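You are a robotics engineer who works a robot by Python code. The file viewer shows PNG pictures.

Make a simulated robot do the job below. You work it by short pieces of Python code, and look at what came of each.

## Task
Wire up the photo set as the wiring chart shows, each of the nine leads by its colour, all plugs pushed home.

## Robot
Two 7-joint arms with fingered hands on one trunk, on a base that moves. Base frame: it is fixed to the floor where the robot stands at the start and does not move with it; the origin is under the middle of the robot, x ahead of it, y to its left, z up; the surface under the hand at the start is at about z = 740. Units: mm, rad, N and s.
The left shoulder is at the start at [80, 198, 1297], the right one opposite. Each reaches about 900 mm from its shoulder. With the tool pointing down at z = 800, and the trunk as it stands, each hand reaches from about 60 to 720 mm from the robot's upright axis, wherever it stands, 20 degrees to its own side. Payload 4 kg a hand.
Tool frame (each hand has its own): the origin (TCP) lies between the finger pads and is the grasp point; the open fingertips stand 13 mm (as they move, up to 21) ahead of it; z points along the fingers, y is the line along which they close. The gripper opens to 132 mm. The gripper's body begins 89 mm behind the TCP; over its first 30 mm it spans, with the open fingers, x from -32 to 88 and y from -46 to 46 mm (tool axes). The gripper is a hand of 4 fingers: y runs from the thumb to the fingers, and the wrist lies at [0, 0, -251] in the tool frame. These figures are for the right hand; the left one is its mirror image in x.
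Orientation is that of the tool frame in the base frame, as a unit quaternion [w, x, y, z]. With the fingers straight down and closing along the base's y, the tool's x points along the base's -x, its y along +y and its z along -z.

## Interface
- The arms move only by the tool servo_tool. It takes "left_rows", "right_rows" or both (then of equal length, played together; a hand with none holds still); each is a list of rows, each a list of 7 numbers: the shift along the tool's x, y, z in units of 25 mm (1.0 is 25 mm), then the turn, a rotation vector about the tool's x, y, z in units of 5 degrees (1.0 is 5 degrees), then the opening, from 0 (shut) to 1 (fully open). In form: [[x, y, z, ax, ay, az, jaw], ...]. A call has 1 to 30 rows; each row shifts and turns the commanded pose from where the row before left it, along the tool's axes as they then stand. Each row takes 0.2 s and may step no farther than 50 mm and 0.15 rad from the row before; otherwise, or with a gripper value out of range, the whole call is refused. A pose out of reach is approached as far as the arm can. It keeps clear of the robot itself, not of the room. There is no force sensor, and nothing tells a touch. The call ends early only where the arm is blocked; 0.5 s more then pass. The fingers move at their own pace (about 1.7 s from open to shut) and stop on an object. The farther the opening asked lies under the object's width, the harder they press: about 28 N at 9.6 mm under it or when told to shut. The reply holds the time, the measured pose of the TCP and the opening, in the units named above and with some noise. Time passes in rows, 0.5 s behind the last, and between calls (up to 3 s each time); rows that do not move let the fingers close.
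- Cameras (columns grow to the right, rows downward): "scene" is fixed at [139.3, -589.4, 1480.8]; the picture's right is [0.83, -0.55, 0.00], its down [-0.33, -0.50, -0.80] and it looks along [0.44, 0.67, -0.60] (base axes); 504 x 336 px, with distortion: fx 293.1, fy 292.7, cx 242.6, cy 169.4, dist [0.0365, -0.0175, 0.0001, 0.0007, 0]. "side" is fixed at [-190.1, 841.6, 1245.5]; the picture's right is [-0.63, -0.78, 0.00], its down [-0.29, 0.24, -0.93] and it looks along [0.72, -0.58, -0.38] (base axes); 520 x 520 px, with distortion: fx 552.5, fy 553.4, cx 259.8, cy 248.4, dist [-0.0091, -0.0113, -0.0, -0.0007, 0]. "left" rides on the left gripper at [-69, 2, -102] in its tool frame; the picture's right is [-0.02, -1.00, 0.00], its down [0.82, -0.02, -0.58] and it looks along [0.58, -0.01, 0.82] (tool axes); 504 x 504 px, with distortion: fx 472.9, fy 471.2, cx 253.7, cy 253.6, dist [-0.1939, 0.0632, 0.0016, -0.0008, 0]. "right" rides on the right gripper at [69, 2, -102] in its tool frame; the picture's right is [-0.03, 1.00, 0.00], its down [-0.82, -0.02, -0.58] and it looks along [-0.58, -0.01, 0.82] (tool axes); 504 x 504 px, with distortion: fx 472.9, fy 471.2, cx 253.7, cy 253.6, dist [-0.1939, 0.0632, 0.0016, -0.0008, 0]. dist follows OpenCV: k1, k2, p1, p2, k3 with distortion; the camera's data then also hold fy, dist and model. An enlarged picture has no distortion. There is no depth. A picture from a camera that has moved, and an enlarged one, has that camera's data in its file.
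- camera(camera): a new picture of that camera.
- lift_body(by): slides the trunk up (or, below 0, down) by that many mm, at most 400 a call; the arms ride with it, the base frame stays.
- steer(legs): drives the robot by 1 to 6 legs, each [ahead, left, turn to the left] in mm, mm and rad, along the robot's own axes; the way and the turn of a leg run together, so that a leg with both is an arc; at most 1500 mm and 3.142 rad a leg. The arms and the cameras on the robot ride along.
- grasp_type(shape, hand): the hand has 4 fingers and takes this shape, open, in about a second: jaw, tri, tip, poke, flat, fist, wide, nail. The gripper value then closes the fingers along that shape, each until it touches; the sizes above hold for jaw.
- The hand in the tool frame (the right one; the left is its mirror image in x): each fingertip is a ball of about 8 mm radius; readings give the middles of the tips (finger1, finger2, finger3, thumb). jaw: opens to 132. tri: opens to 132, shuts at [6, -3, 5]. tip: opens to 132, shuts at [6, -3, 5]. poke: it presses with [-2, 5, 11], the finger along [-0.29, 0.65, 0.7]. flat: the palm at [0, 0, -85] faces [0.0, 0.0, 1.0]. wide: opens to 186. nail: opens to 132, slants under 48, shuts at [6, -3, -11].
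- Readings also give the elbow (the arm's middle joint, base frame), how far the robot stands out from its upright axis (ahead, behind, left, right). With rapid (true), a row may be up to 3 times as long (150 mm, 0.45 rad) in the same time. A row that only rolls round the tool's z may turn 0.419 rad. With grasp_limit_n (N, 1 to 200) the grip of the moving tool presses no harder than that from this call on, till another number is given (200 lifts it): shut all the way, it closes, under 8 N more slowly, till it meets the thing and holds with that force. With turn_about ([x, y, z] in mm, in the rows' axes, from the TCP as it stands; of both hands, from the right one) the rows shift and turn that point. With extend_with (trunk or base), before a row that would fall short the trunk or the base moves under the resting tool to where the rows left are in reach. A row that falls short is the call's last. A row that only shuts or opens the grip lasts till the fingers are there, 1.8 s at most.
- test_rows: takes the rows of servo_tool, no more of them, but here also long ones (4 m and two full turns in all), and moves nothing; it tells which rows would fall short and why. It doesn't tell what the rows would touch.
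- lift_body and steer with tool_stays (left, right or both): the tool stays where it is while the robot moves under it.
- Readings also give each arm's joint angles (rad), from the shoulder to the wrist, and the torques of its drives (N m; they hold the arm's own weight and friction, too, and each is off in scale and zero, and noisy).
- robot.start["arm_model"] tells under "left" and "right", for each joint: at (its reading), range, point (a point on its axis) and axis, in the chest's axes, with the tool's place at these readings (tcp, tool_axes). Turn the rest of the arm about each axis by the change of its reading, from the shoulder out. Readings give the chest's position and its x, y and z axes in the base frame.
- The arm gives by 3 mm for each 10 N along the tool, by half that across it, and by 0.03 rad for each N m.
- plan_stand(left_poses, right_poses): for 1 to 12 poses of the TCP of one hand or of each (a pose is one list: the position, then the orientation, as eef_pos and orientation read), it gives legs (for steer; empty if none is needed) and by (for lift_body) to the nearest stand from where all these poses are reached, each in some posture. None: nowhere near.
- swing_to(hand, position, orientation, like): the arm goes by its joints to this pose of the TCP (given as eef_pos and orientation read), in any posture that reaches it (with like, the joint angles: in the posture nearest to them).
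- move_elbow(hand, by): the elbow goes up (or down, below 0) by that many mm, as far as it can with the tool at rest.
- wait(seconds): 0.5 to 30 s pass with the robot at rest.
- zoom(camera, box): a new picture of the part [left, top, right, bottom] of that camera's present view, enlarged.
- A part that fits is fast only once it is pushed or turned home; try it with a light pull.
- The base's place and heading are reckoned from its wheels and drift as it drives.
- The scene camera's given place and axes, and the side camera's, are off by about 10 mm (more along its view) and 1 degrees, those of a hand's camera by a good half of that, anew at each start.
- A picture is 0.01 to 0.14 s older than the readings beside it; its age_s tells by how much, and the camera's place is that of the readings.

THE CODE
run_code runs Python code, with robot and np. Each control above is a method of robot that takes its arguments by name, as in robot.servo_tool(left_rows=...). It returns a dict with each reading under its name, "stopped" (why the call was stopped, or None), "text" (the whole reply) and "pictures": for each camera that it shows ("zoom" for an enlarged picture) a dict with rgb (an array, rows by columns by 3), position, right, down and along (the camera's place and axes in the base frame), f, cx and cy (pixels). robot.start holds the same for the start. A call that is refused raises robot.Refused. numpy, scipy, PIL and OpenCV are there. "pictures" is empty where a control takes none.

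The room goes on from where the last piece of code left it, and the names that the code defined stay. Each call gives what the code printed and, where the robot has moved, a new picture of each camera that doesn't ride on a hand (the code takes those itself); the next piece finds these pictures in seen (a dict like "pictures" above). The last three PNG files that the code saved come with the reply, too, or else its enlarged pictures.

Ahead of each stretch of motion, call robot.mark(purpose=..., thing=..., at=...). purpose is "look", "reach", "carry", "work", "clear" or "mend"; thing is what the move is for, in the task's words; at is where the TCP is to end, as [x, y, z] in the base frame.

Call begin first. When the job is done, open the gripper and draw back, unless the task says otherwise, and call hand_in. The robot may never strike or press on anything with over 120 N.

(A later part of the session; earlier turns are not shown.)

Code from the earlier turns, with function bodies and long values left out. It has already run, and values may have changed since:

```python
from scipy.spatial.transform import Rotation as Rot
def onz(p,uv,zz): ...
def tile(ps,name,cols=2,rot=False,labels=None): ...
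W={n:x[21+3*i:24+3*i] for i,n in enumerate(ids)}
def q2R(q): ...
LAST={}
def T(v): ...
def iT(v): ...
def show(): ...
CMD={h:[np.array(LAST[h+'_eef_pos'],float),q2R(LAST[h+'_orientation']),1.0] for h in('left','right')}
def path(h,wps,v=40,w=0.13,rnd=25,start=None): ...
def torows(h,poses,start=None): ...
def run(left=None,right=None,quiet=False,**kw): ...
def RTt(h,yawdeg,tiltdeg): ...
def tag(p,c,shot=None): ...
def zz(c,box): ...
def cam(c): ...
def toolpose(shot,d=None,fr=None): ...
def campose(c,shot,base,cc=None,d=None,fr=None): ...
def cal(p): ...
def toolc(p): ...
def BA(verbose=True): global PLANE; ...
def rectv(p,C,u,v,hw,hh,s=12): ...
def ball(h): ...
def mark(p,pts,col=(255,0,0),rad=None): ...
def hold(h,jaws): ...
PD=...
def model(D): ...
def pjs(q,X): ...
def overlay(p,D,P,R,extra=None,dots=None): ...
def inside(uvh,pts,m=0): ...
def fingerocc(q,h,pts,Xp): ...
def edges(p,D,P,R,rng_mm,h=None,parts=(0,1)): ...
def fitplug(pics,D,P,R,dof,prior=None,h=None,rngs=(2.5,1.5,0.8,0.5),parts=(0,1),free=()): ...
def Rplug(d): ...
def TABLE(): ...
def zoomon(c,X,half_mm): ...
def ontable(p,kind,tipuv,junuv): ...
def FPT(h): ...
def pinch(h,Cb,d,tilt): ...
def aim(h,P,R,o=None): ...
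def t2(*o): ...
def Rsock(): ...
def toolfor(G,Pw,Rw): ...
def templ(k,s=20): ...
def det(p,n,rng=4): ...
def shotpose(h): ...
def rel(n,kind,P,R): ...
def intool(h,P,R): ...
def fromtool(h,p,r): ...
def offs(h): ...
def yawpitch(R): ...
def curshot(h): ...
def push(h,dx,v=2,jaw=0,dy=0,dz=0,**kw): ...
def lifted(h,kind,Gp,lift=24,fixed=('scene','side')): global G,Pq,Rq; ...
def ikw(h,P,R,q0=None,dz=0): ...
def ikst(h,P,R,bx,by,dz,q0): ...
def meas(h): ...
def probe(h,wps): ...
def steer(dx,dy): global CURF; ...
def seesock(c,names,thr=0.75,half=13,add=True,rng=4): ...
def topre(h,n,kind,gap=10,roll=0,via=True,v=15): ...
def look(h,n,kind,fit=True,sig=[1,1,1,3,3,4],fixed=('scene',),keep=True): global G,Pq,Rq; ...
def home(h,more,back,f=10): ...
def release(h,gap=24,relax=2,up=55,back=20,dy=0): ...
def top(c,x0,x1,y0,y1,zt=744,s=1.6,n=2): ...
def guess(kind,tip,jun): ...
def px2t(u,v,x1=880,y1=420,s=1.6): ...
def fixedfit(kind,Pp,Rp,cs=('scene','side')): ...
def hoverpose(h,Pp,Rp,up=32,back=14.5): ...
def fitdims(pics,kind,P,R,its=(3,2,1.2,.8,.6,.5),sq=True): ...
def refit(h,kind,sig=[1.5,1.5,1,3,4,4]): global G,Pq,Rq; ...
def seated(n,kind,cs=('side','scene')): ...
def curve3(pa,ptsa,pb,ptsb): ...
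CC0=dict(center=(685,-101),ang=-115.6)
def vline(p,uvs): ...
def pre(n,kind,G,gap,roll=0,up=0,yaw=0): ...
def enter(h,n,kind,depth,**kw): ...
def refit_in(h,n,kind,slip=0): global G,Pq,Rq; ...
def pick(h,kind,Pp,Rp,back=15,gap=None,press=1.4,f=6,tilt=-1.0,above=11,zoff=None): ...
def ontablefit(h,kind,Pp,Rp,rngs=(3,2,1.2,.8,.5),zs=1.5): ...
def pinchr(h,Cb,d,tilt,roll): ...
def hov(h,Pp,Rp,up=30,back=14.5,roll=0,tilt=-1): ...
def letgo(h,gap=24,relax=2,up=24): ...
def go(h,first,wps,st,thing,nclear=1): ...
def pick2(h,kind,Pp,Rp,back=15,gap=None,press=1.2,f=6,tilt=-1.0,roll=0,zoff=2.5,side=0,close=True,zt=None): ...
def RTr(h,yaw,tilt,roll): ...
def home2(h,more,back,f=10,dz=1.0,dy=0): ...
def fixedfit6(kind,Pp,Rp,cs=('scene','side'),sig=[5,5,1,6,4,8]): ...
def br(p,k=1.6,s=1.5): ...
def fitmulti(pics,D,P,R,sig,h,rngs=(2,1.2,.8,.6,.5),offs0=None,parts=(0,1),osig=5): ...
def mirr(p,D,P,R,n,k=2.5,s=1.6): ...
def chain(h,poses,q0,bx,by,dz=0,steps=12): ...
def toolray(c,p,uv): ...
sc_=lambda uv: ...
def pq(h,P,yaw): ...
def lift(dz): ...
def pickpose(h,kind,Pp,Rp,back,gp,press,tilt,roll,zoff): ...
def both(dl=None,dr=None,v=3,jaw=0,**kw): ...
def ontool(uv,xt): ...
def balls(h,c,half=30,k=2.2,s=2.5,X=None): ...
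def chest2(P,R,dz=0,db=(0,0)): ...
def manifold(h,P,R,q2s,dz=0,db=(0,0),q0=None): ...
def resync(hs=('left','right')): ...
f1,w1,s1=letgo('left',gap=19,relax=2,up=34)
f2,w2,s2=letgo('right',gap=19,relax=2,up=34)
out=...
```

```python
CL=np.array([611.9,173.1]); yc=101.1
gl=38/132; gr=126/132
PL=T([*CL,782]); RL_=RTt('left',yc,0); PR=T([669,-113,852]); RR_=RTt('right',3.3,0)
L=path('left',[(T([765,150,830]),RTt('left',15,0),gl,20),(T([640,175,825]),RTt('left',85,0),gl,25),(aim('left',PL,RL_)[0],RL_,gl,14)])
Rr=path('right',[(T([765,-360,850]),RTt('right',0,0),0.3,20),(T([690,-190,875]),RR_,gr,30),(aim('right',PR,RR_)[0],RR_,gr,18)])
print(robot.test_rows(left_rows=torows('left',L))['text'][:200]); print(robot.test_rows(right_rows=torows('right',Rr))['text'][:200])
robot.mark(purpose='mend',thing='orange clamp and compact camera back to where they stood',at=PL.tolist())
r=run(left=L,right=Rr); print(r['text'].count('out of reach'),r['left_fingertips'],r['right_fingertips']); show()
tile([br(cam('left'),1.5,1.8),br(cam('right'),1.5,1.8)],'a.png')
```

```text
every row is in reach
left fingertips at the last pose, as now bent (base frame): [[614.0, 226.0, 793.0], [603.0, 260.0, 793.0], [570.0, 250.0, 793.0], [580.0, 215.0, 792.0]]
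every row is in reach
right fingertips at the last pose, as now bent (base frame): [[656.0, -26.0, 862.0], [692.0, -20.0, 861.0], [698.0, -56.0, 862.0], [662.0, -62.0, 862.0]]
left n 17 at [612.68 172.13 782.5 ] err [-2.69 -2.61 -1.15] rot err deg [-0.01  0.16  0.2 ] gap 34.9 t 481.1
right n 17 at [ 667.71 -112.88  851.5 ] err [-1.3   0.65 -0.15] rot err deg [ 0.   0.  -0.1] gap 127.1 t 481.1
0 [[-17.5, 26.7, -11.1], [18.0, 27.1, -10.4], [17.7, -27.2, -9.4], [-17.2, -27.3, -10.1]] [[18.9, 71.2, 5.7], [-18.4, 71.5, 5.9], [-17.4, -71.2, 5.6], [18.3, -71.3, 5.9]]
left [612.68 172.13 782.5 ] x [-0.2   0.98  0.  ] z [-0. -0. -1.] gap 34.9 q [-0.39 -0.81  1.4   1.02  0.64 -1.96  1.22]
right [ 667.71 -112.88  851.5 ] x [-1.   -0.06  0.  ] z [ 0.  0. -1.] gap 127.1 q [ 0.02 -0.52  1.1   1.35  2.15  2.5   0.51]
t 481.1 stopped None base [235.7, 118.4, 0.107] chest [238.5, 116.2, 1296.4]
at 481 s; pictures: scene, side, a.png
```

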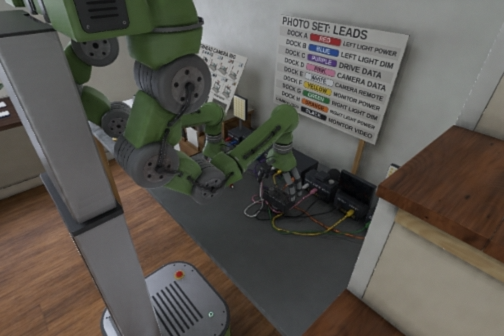

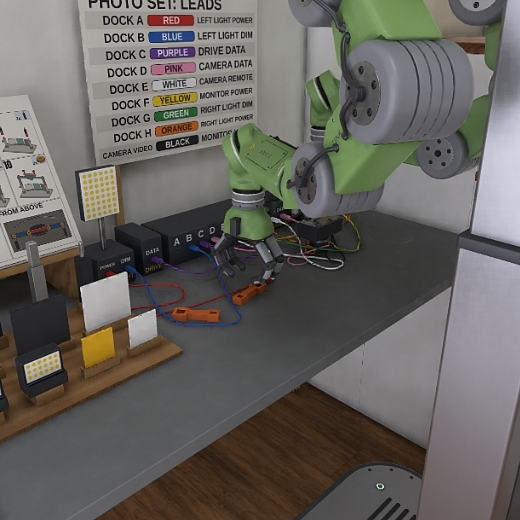

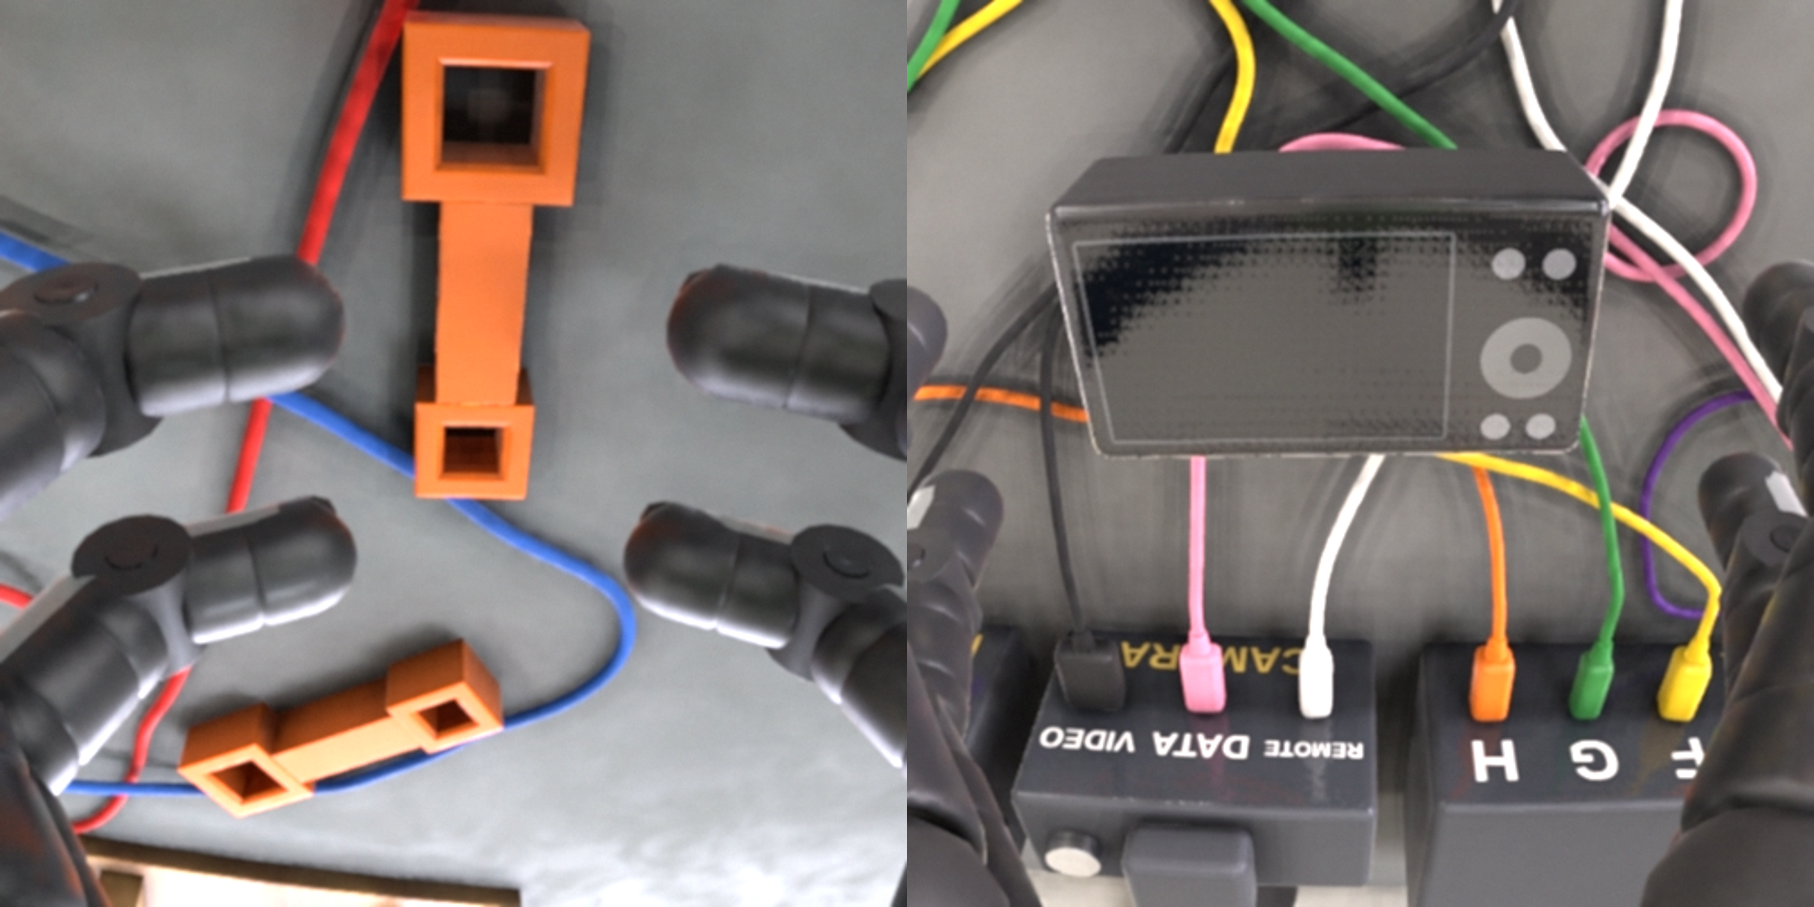

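```python
ql=cal(cam('left')); qr=cal(cam('right'))
cl=np.array([iT(onz(ql,(np.array(u)+.5)/1.8-.5,754)) for u in[(403,25),(590,30),(403,199),(573,205),(416,405),(534,405),(416,497),(528,499)]]); print(cl)
cc=np.array([iT(onz(qr,(np.array(u)+.5)/1.8-.5,812.5)) for u in[(141,208),(703,203),(673,453),(188,456)]]); print(cc,cc.mean(0))
v=cl[6:].mean(0)-cl[:2].mean(0); print('clamp mid',cl[2:6].mean(0),'yaw',np.degrees(np.arctan2(v[1],v[0])))
v=(cc[0]+cc[3]-cc[1]-cc[2])/2; print('cam long',np.linalg.norm(v),np.degrees(np.arctan2(v[1],v[0])),'width',np.linalg.norm((cc[0]+cc[1]-cc[2]-cc[3])/2))
print(CC0 if not hasattr(CC0,'shape') else [iT(c) for c in CC0])
print([iT(onz(ql,(np.array(u)+.5)/1.8-.5,754)) for u in[(180,772),(240,816),(430,754),(503,729)]])
print(offs('left')[0],offs('right')[0])
```

```text
[[633.68 130.03 754.  ]
 [607.78 124.59 754.  ]
 [628.59 155.57 754.  ]
 [602.7  150.6  754.  ]
 [619.14 192.17 754.  ]
 [598.69 187.61 754.  ]
 [615.05 212.63 754.  ]
 [593.94 208.48 754.  ]]
[[ 642.83 -168.6   812.5 ]
 [ 638.99  -64.56  812.5 ]
 [ 695.27  -60.81  812.5 ]
 [ 699.31 -167.14  812.5 ]] [ 669.1  -115.28  812.5 ]
clamp mid [612.28 171.49 754.  ] yaw 101.03610136984237
cam long 105.26298761117023 -87.85437921482615 width 56.439518963356626
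{'center': (685, -101), 'ang': -115.6}
[array([658.54, 319.03, 754.  ]), array([641.39, 337.2 , 754.  ]), array([595.33, 294.27, 754.  ]), array([579.89, 280.07, 754.  ])]
[-3.85 -1.93 -1.15] [-3.01  1.4  -0.15]
at 481 s; pictures: none, as the robot has not moved
```

```python
PLw=T([612.3,171.5,741.3]); RLw=RTt('left',101.0,0); PRw=T([669.1,-115.3,804]); RRw=RTt('right',2.1,0)
PL,RL_=aim('left',PLw,RLw); PR,RR_=aim('right',PRw,RRw); PL[2]-=0.5
L=path('left',[(PL+[0,0,12],RL_,gl,12),(PL,RL_,gl,6)]); Rr=path('right',[(PR+[0,0,14],RR_,gr,14),(PR,RR_,gr,7)])
robot.mark(purpose='mend',thing='grip the orange clamp and the compact camera',at=PLw.tolist())
r=run(left=L,right=Rr,grasp_limit_n=4)
for h in CMD: print(h,r[h+'_fingertips'],r[h+'_joint torques'],'tcp',iT(meas(h)[0]))
tile([br(cam('left'),1.5,1.2),br(cam('right'),1.5,1.2),br(zoomon('side',PLw+[0,0,15],70),1.5,1.15),br(zoomon('side',PRw,90),1.8,1.15)],'a.png')
```

```text
left n 7 at [613.33 169.84 739.9 ] err [-3.   -3.16 -2.05] rot err deg [ 0.01 -0.16  0.46] gap 34.9 t 483.0
right n 7 at [ 672.99 -117.98  805.2 ] err [ 1.05 -0.97  1.05] rot err deg [-0.11  0.12  0.39] gap 127.1 t 483.0
left [[-17.5, 26.7, -11.1], [18.0, 27.1, -10.4], [17.7, -27.2, -9.4], [-17.2, -27.3, -10.1]] [0.41, 3.76, 16.33, 8.7, 0.23, 0.02, 0.12] tcp [611.99 170.95 739.9 ]
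right [[18.9, 71.2, 5.7], [-18.4, 71.5, 5.9], [-17.4, -71.2, 5.6], [18.3, -71.3, 5.9]] [-0.34, 7.56, 10.24, 6.7, 0.07, -0.09, 0.07] tcp [ 671.45 -116.92  805.2 ]
at 483 s; pictures: scene, side, a.png
```

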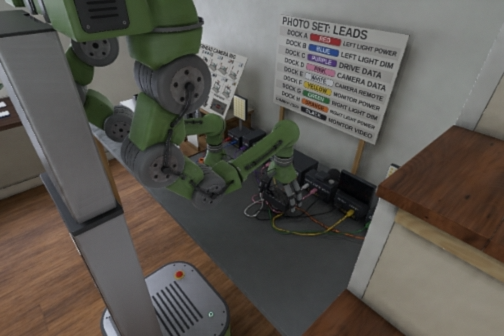

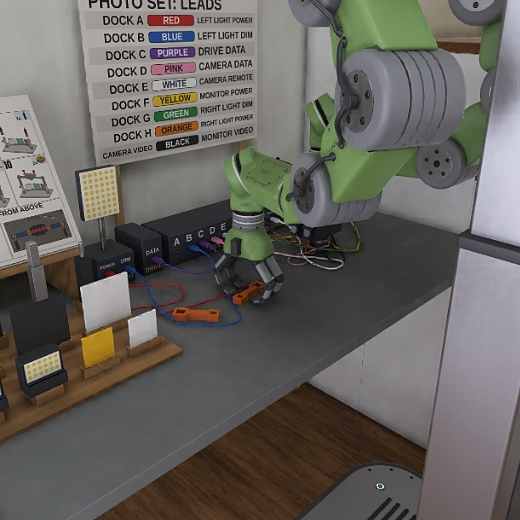

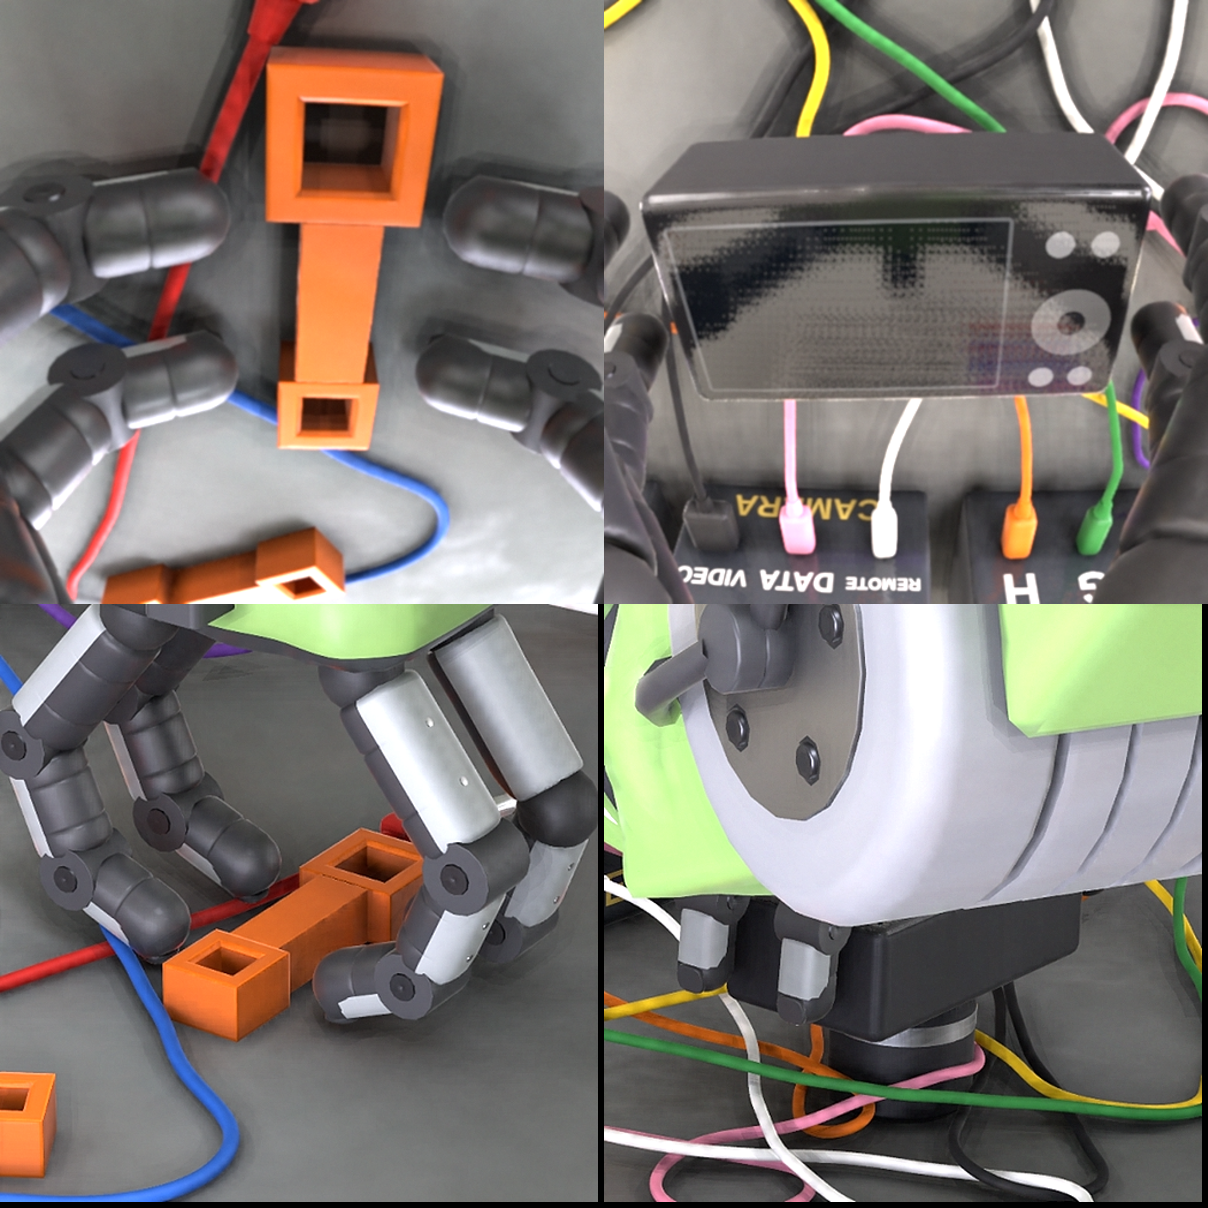

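```python
PL,RL_,_=CMD['left']; PR,RR_,_=CMD['right']; PR2=PR+T([-2,1.5,0])
r=run(left=[(PL+[0,0,0.6],RL_,gl)]+[(PL+[0,0,0.6],RL_,0)]*4,right=[(PR2,RR_,gr)]+[(PR2,RR_,0)]*4,grasp_limit_n=4)
for h in CMD: print(h,r[h+'_fingertips'],r[h+'_joint torques'],'tcp',iT(meas(h)[0]))
tile([br(cam('left'),1.5,1.2),br(cam('right'),1.5,1.2),br(zoomon('side',PLw+[0,0,15],70),1.5,1.15),br(zoomon('side',PRw,90),1.8,1.15)],'a.png')
```

```text
left n 5 at [613.29 170.35 740.4 ] err [-3.05 -2.65 -2.15] rot err deg [ 0.09 -0.24  0.46] gap 18.5 t 485.4
right n 5 at [ 670.23 -116.58  804.  ] err [ 0.29 -1.06 -0.15] rot err deg [-0.11  0.12  0.39] gap 101.6 t 485.4
left [[-18.5, 14.9, -10.9], [19.0, 15.7, -10.0], [17.8, -15.6, -10.3], [-18.0, -22.2, -10.1]] [-0.28, 4.17, 15.89, 8.23, 0.08, 0.05, 0.19] tcp [611.94 171.46 740.4 ]
right [[17.6, 58.1, 5.2], [-19.1, 57.7, 4.6], [-18.2, -58.8, 5.2], [18.4, -58.7, 5.5]] [0.16, 7.25, 11.14, 6.71, -0.05, -0.03, 0.0] tcp [ 668.68 -115.51  804.  ]
at 485 s; pictures: scene, side, a.png
```

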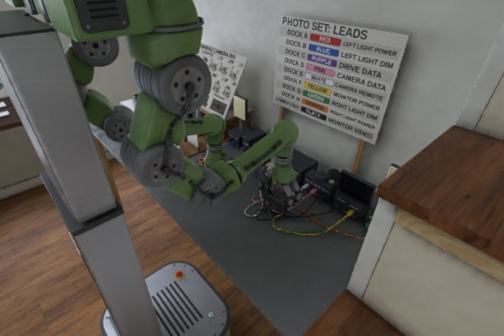

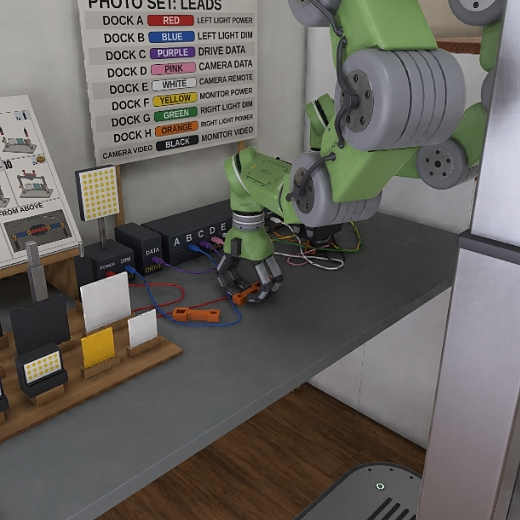

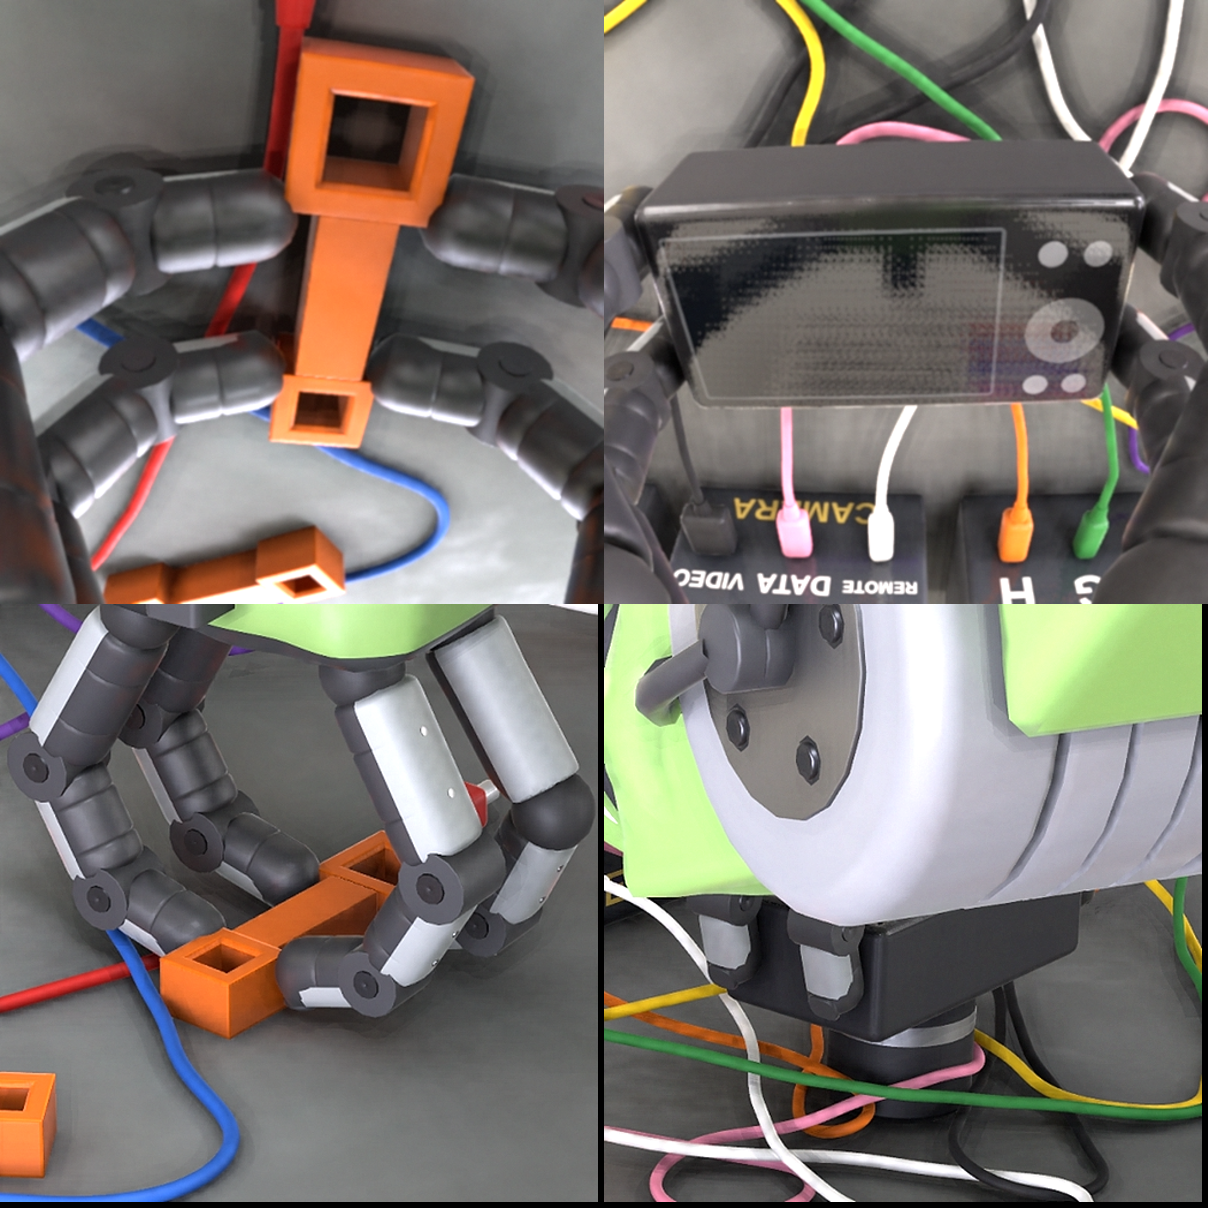

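```python
PL,RL_,_=CMD['left']; PR,RR_,_=CMD['right']
Rz=lambda a:Rot.from_rotvec([0,0,np.radians(a)]).as_matrix()
robot.mark(purpose='mend',thing='compact camera turned back, orange clamp lifted',at=(PR+T([6,4,0])).tolist())
r=run(left=path('left',[(PL+T([-2,0,24]),RL_,0,5)]),right=path('right',[(PR+T([6,4,0]),Rz(-27.5)@RR_,0)],w=0.07))
for h in CMD: print(h,r[h+'_fingertips'],r[h+'_joint torques'],'tcp',iT(meas(h)[0]))
tile([br(cam('left'),1.5,1.2),br(cam('right'),1.5,1.2),br(zoomon('side',PLw+[0,0,15],70),1.5,1.15),br(zoomon('side',PRw-[0,0,20],90),1.8,1.15)],'a.png')
```

```text
left n 9 at [611.82 170.71 764.6 ] err [-2.52 -2.29 -1.95] rot err deg [ 0.09 -0.24  0.46] gap 18.5 t 487.4
right n 9 at [ 676.52 -114.24  803.8 ] err [ 0.58 -2.73 -0.35] rot err deg [-0.19  0.17  0.42] gap 101.1 t 487.4
left [[-18.5, 14.9, -10.9], [19.0, 15.7, -10.0], [17.8, -15.6, -10.3], [-18.0, -22.2, -10.1]] [-0.03, 4.24, 16.31, 8.52, 0.09, 0.07, 0.15] tcp [610.47 171.82 764.6 ]
right [[17.6, 58.1, 5.2], [-19.1, 57.7, 4.6], [-18.2, -58.8, 5.2], [18.4, -58.7, 5.5]] [0.28, 8.39, 10.93, 6.68, 0.0, 0.01, 0.03] tcp [ 674.97 -113.18  803.8 ]
at 487 s; pictures: scene, side, a.png
```

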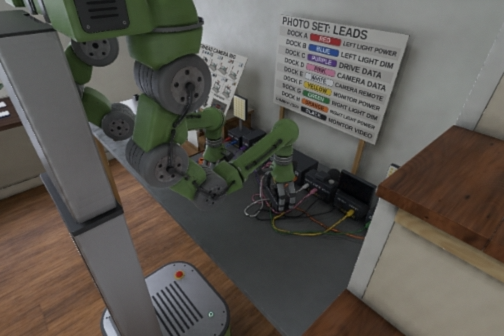

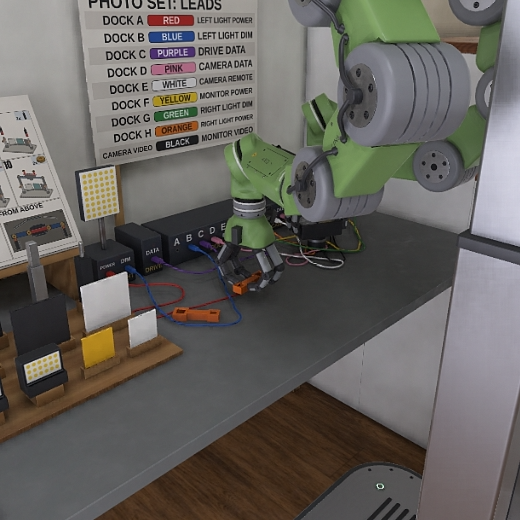

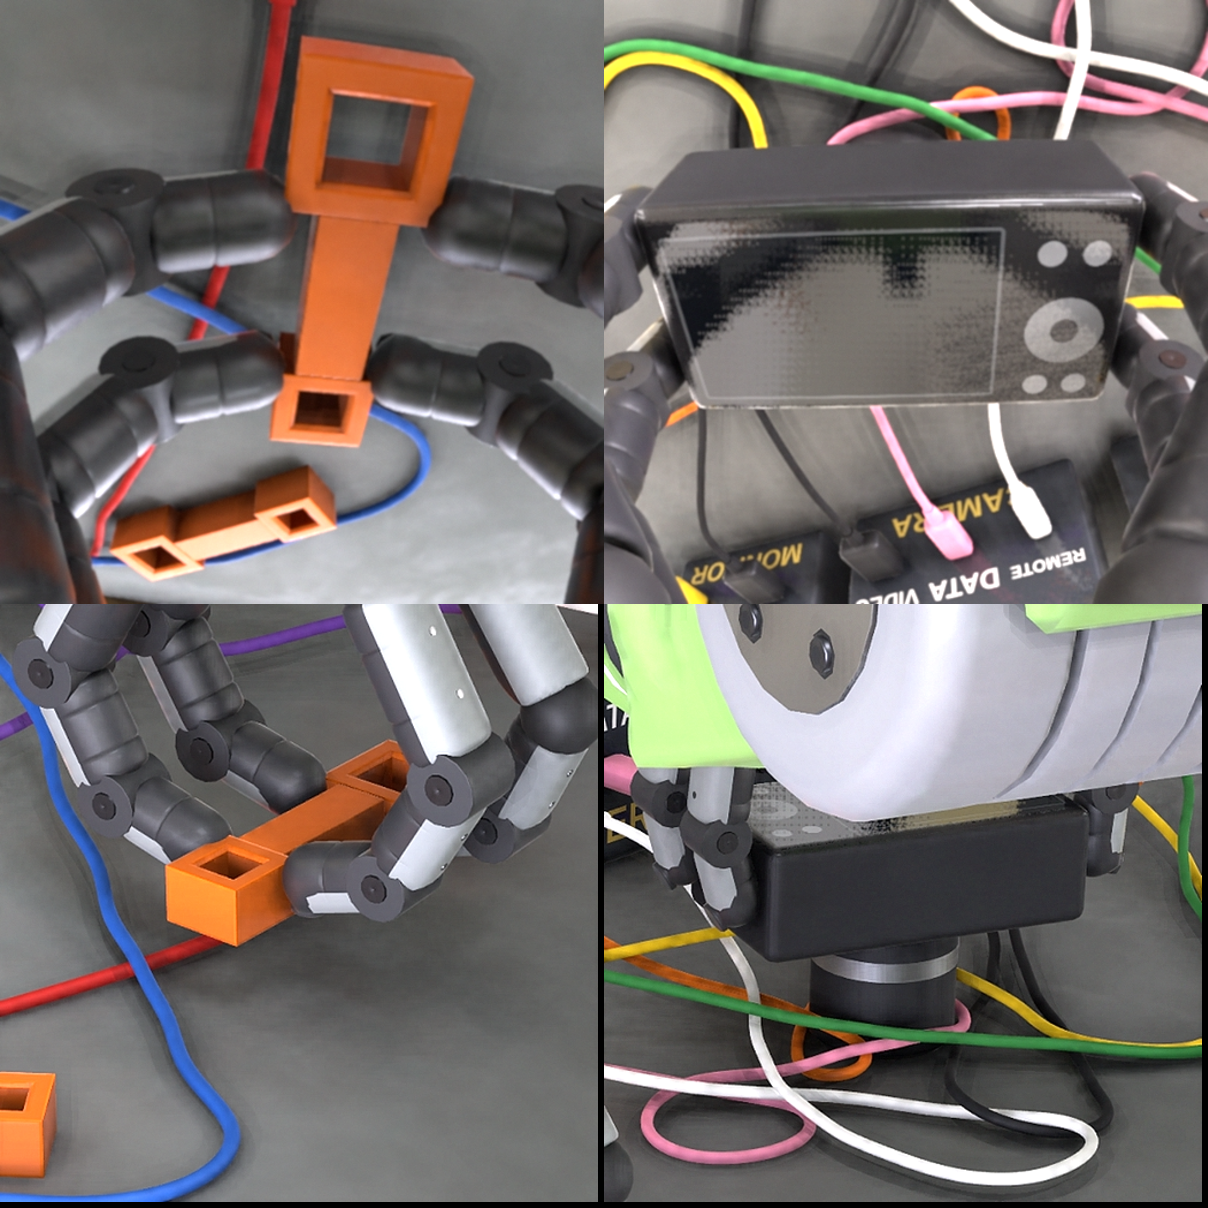

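```python
ql=cal(cam('left')); zt=754+24.2
cl=np.array([onz(ql,(np.array(u)+.5)/1.2-.5,zt) for u in[(296,49),(474,77),(288,207),(439,226),(284,377),(371,383),(271,440),(360,446)]]); print(np.array([iT(c) for c in cl]).round(1))
v=iT(cl[6:].mean(0)-cl[:2].mean(0)); ya=np.degrees(np.arctan2(v[1],v[0])); mid=cl[2:6].mean(0); print(ya,iT(mid))
Pt,Rt=meas('left'); Rw=Rz(8.4-ya)@Rt; tgt=T([562.5,193,754.3]); Pw=tgt+Rz(8.4-ya)@(Pt-mid); print(iT(Pw))
PL,RL_=aim('left',Pw,Rw)
L=path('left',[(PL+[0,0,22],RL_,0),(PL+[0,0,6],RL_,0,8),(PL,RL_,0,4)])
print(robot.test_rows(left_rows=torows('left',L))['text'][:200])
robot.mark(purpose='mend',thing='orange clamp back to its first place',at=Pw.tolist())
r=run(left=L,right=hold('right',[112/132]))
for h in CMD: print(h,r[h+'_fingertips'],r[h+'_joint torques'],'tcp',iT(meas(h)[0]))
tile([br(cam('left'),1.5,1.2),br(cam('right'),1.5,1.2),br(zoomon('side',tgt,70),1.5,1.15),br(zoomon('side',PRw-[0,0,20],90),1.8,1.15)],'a.png')
```

```text
[[627.1 126.5 778.2]
 [600.3 124.  778.2]
 [622.8 151.9 778.2]
 [596.9 149.5 778.2]
 [615.7 189.8 778.2]
 [597.7 187.5 778.2]
 [614.6 209.8 778.2]
 [594.2 207.3 778.2]]
96.35838441309906 [608.25 169.67 778.2 ]
[564.73 190.86 740.7 ]
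every row is in reach
left fingertips at the last pose, as now bent (base frame): [[531.0, 230.0, 753.0], [565.0, 241.0, 752.0], [555.0, 271.0, 751.0], [519.0, 265.0, 752.0]]
left n 17 at [566.06 189.26 740.8 ] err [-2.54 -2.78 -1.85] rot err deg [0.13 0.08 0.5 ] gap 18.5 t 491.2
right n 17 at [ 676.12 -114.2   803.7 ] err [ 0.18 -2.68 -0.45] rot err deg [-0.44  0.12  0.31] gap 111.5 t 491.2
left [[-18.5, 14.9, -10.9], [19.0, 15.7, -10.0], [17.8, -15.6, -10.3], [-18.0, -22.2, -10.1]] [0.17, 2.14, 13.78, 8.55, 0.04, 0.08, 0.14] tcp [564.72 190.41 740.8 ]
right [[17.6, 63.4, 4.7], [-18.1, 63.6, 6.4], [-18.4, -63.6, 4.6], [18.1, -63.9, 6.4]] [0.35, 7.34, 10.13, 6.31, -0.02, 0.04, -0.03] tcp [ 674.58 -113.13  803.7 ]
at 491 s; pictures: scene, side, a.png
```

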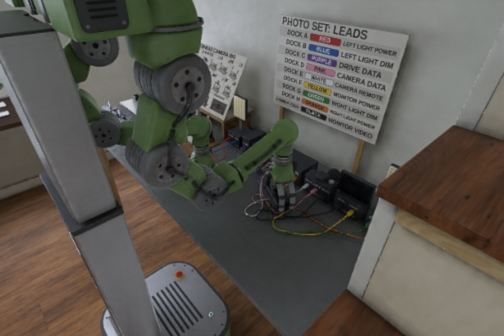

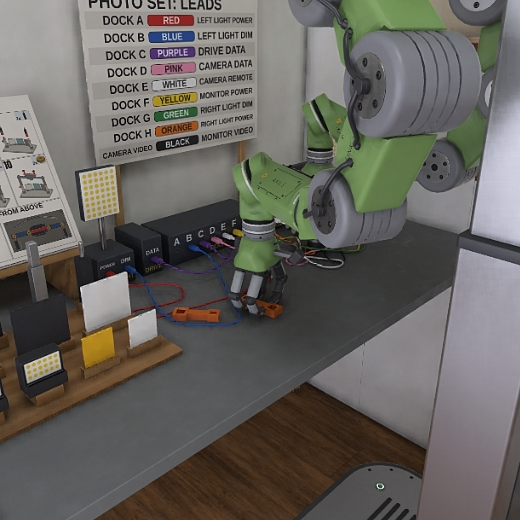

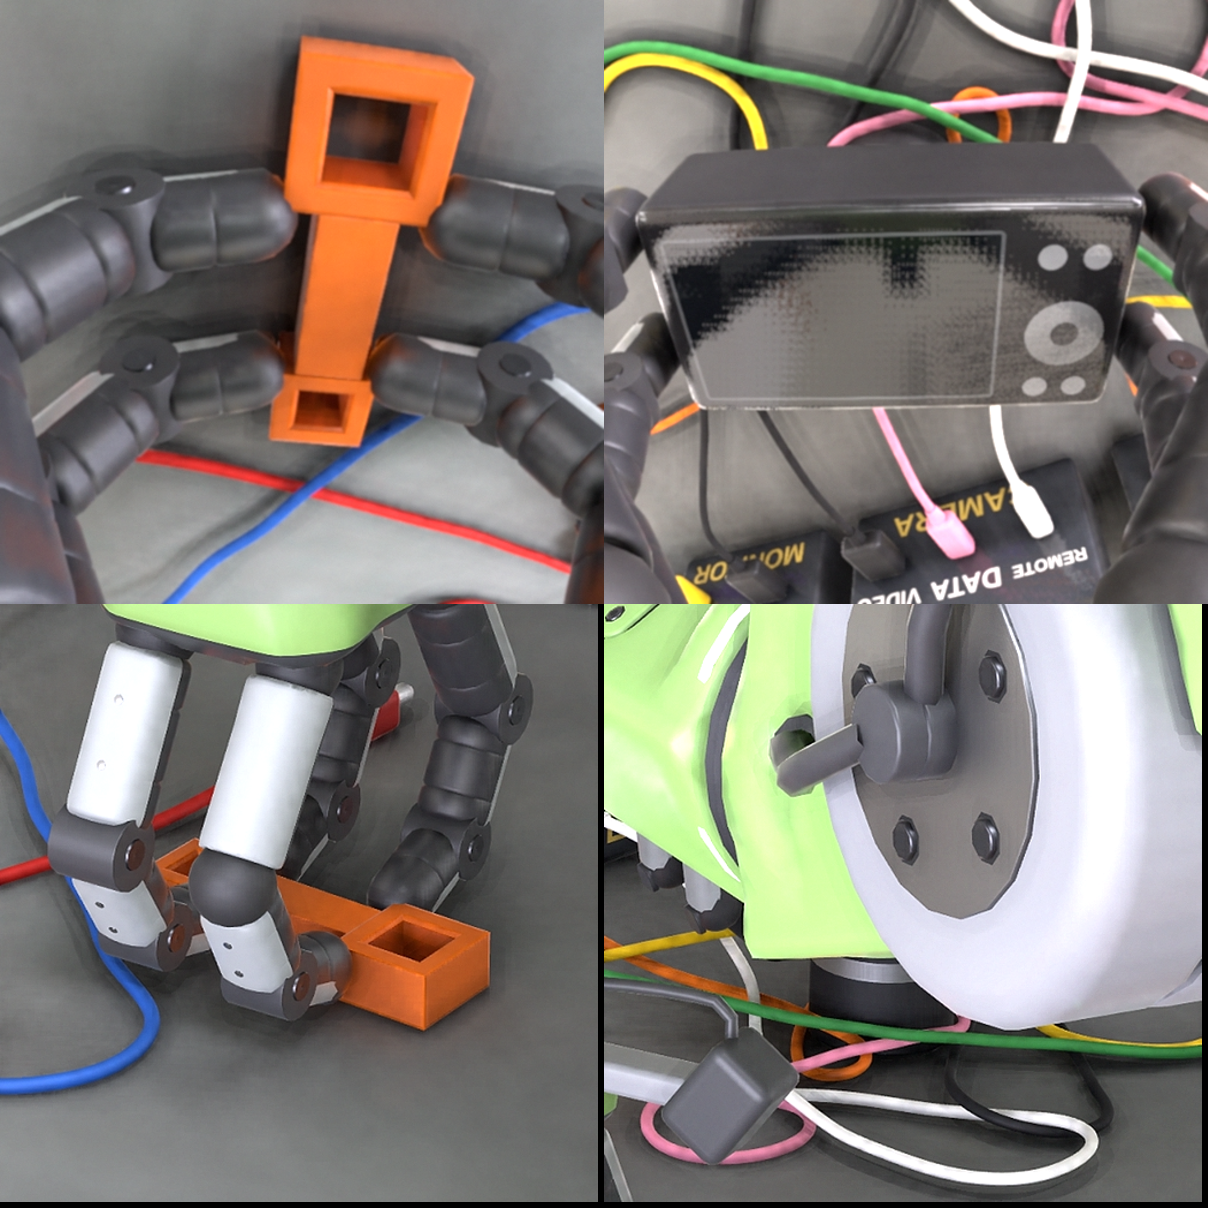

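```python
qs=cal(zoomon('side',tgt,70)); a=iT(onz(qs,(np.array([409,692-604])+.5)/1.15-.5,746)); b=iT(onz(qs,(np.array([205,797-604])+.5)/1.15-.5,742)); print(a,b)
d=(a-b)[:2]; d/=np.linalg.norm(d); print(np.degrees(np.arctan2(d[1],d[0])))
Rr2=Rplug(T([*d,0])); Pr2=T(a)-9*Rr2[:,0]; Pr2[2]=746
Ph,Rh=hov('left',Pr2,Rr2,up=34,back=17,roll=0,tilt=1); print(iT(Ph))
PL,RL_,_=CMD['left']; PR,RR_,_=CMD['right']; g=36/132; g2=20/132
Pa,Ra=aim('left',Ph,Rh)
L=[(PL,RL_,g)]*3+path('left',[(PL+[0,0,30],RL_,g,12),(Pa+[0,0,16],Ra,g2),(Pa,Ra,g2,10)],start=(PL,RL_,g))
Rr=[(PR,RR_,126/132)]*2+path('right',[(PR+[0,0,50],RR_,126/132,14),(T([560,-170,900]),RTt('right',-15,0),126/132,20)],start=(PR,RR_,126/132))
print(robot.test_rows(left_rows=torows('left',L))['text'][:200]); print(robot.test_rows(right_rows=torows('right',Rr))['text'][:200])
robot.mark(purpose='reach',thing='free red plug',at=Ph.tolist())
r=run(left=L,right=Rr,grasp_limit_n=6); print(r['text'].count('out of reach'),r['left_fingertips']); show()
tile([br(cam('left'),1.5,1.2),br(overlay(zoomon('left',Pr2-12*Rr2[:,0],35),PD['barrel'],Pr2,Rr2),1.5,1.2),br(zoomon('side',T([620,190,760]),120),1.5,1.15)],'a.png',cols=3)
```

```text
[634.88  79.36 746.  ] [634.59 153.76 742.  ]
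-89.77244685201515
[634.71 123.16 770.09]
every row is in reach
left fingertips at the last pose, as now bent (base frame): [[603.0, 207.0, 782.0], [606.0, 171.0, 781.0], [638.0, 175.0, 782.0], [640.0, 211.0, 781.0]]
right hand would fall short: row 11, 12, 13, 14, 15 (row 11: the arm would meet the robot's body; short by 8.0 mm and 0.017 rad; the last pose is in reach with the trunk moved by 50.0 mm; with extend_
left n 23 at [594.39 162.14 778.5 ] err [-44.19  37.35   6.56] rot err deg [ 0.4   0.97 62.12] gap 30.2 t 495.6
right n 23 at [ 609.79 -145.12  882.  ] err [ 49.79  24.88 -18.  ] rot err deg [-0.2   0.15 -4.06] gap 126.7 t 495.6
1 [[-18.0, 22.1, -11.7], [17.8, 22.6, -10.6], [17.4, -22.4, -12.1], [-18.7, -22.7, -10.7]]
left [594.39 162.14 778.5 ] x [ 0.88 -0.47  0.01] z [ 0.   -0.01 -1.  ] gap 30.2 q [-0.43 -0.77  1.19  1.26  0.7  -2.06 -0.93]
right [ 609.79 -145.12  882.  ] x [-0.95  0.33  0.  ] z [-0. -0. -1.] gap 126.7 q [ 0.13 -0.77  1.22  1.55  2.    2.69  0.63]
t 495.6 stopped None base [235.7, 118.4, 0.107] chest [239.5, 116.1, 1292.5]
at 496 s; pictures: scene, side, a.png
```

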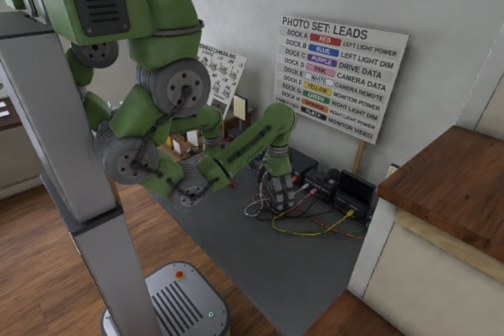

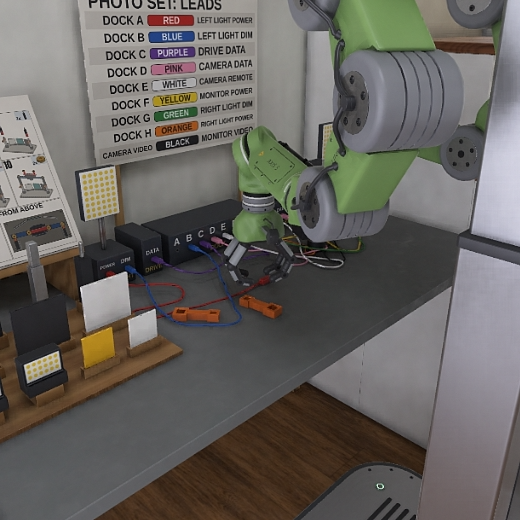

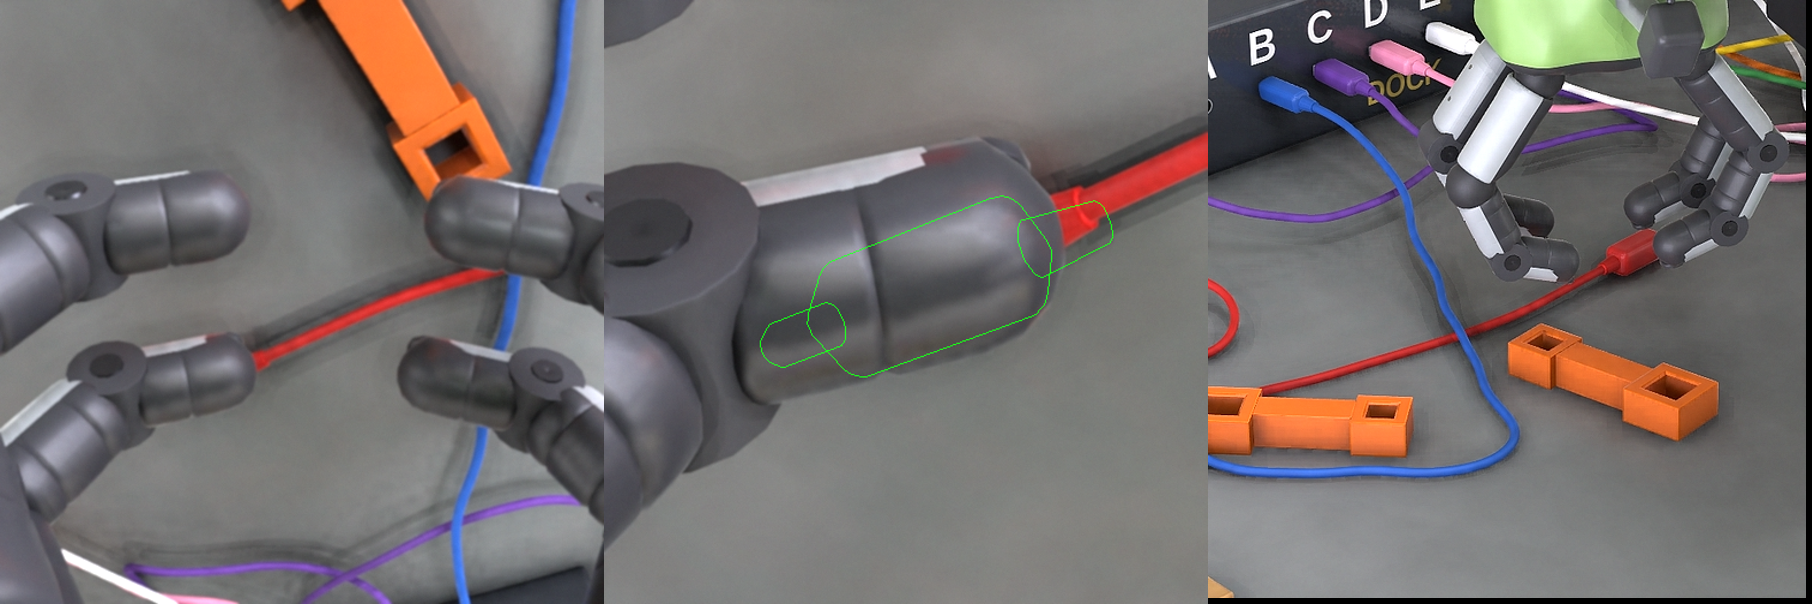

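```python
print([l for l in r['text'].split('\n') if 'reach' in l])
Pm=np.array(LAST['left_eef_pos']); k=int(np.argmin([np.linalg.norm(Pm-T([-2.5,-2.5,-1.8])-p[0])+300*np.linalg.norm(Rot.from_matrix(p[1].T@q2R(LAST['left_orientation'])).as_rotvec()) for p in L])); print(k,iT(Pm-L[k][0]))
CMD['left']=list(L[k]); resync(('right',))
Rr2=Rplug(T([np.cos(np.radians(-88)),np.sin(np.radians(-88)),0])); Pr2=T([634,88,746])
Ph,Rh=hov('left',Pr2,Rr2,up=34,back=17,roll=0,tilt=1); Pa,Ra=aim('left',Ph,Rh)
L=path('left',[(Pa+[0,0,8],Ra,g2),(Pa,Ra,g2,10)])
t=robot.test_rows(left_rows=torows('left',L))['text']; print(t[:100]); assert t.startswith('every')
r=run(left=L); print(r['text'].count('out of reach'),r['left_fingertips']); show()
tile([br(cam('left'),1.5,1.2),br(overlay(zoomon('left',Pr2-12*Rr2[:,0],35),PD['barrel'],Pr2,Rr2),1.5,1.2),br(zoomon('side',T([620,150,760]),80),1.5,1.15)],'a.png',cols=3)
```

```text
["right hand out of reach, approached as far as the arm can: row 12 (row 12: the arm would meet the robot's body; short by 19.0 mm and 0.017 rad)"]
11 [-1.98 -3.2  -0.22]
every row is in reach
left fingertips at the last pose, as now bent (base frame): [[592.0, 205.0, 78
left n 11 at [633.55 122.58 770.  ] err [-2.58 -2.27 -0.3 ] rot err deg [ 0.17 -0.12  0.3 ] gap 19.8 t 498.1
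0 [[-18.4, 18.1, -10.7], [18.3, 18.0, -11.4], [17.5, -17.4, -9.9], [-18.5, -18.4, -10.3]]
left [633.55 122.58 770.  ] x [ 0.04 -1.    0.02] z [ 0.   -0.02 -1.  ] gap 19.8 q [-0.49 -0.5   1.02  1.18  0.72 -2.09 -1.91]
right [ 609.8  -145.02  882.1 ] x [-0.95  0.33  0.  ] z [-0. -0. -1.] gap 126.7 q [ 0.13 -0.77  1.22  1.55  2.    2.69  0.63]
t 498.1 stopped None base [235.7, 118.4, 0.107] chest [239.3, 116.0, 1292.5]
at 498 s; pictures: scene, side, a.png
```

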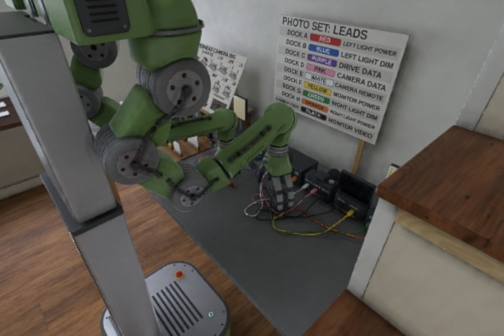

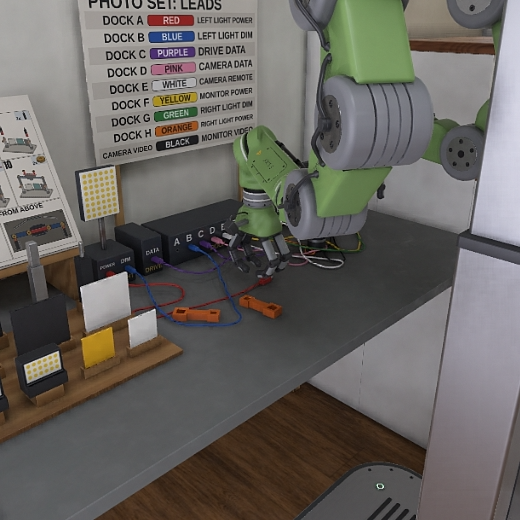

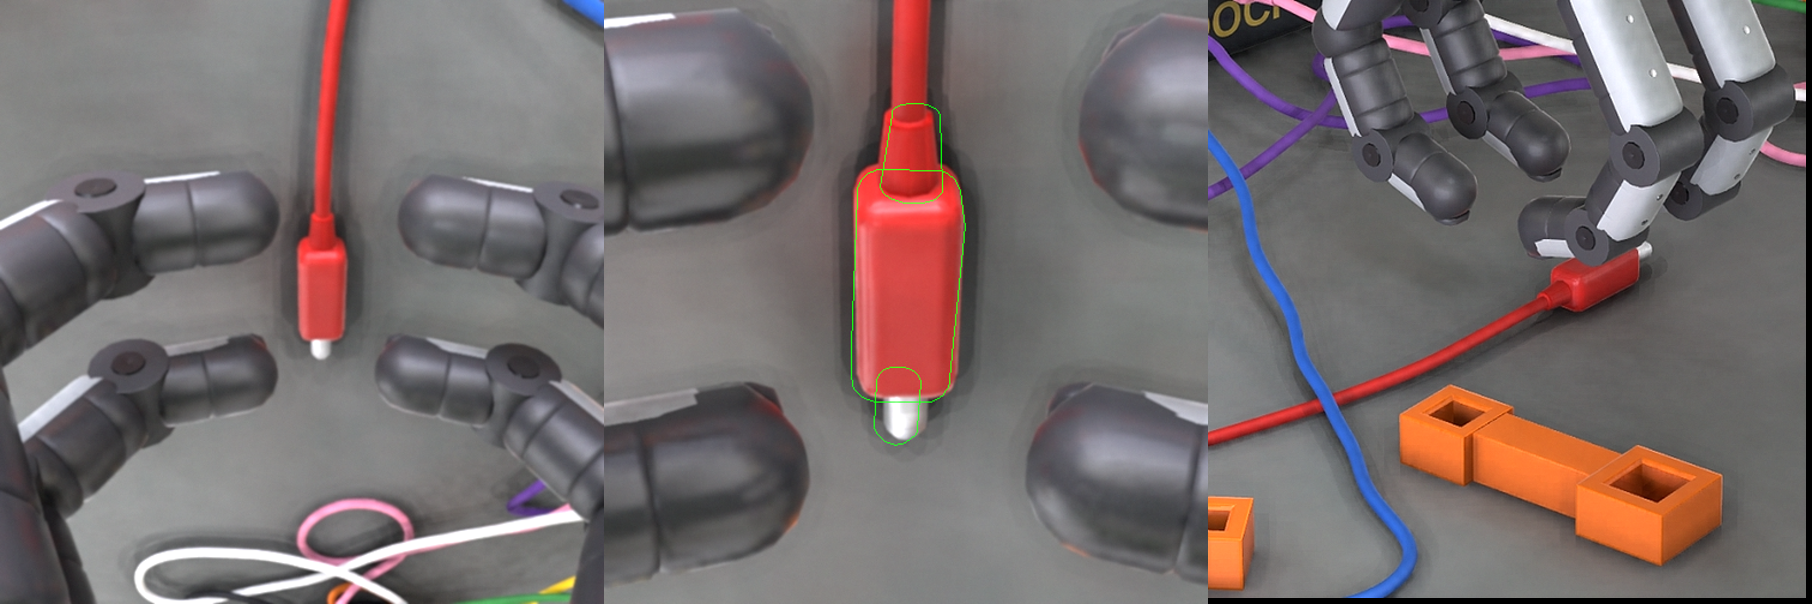

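```python
Pr2,Rr2,im1=ontablefit('left','barrel',Pr2,Rr2,rngs=(3,2,1.2,.8,.5))
zl=offs('left')[0][2]; print(zl)
L,GpL,PwL=pickpose('left','barrel',Pr2,Rr2,17,20,1.2,1,0,zl-0.5)
robot.mark(purpose='reach',thing='free red plug',at=PwL.tolist())
r=run(left=L,grasp_limit_n=6)
h='left'; print(h,r[h+'_fingertips'],r[h+'_joint torques'],'ball',iT(ball(h)))
tile(im1+[overlay(zoomon('left',Pr2-20*Rr2[:,0],36),PD['barrel'],Pr2,Rr2),balls('left','side',35,1.5,1)],'a.png',cols=3)
```

```text
fit d [-1.    0.77  0.   -0.    0.    2.52] sd [0.08 0.05 0.01 0.01 0.01 0.17] n [161] medres 0.36
fit d [-0.27 -0.01  0.36 -0.    0.    0.02] sd [0.34 0.05 0.42 0.01 0.01 0.17] n [161] medres 0.34
plug [634.71  89.3  746.4 ] yaw -85.2 nosedown 0.0 roll -0.0 bench seems at 740.4
-0.30318647773594876
left n 6 at [634.57 122.77 736.5 ] err [-1.33 -2.39 -0.52] rot err deg [ 0.2  -0.03  0.23] gap 20.2 t 499.6
left [[-18.4, 18.1, -10.7], [18.3, 18.0, -11.4], [18.1, -17.8, -11.1], [-17.1, -17.9, -11.3]] [-1.07, 4.22, 13.07, 7.18, 0.49, 0.3, 0.21] ball [634.51 105.91 748.06]
at 500 s; pictures: scene, side, a.png
```

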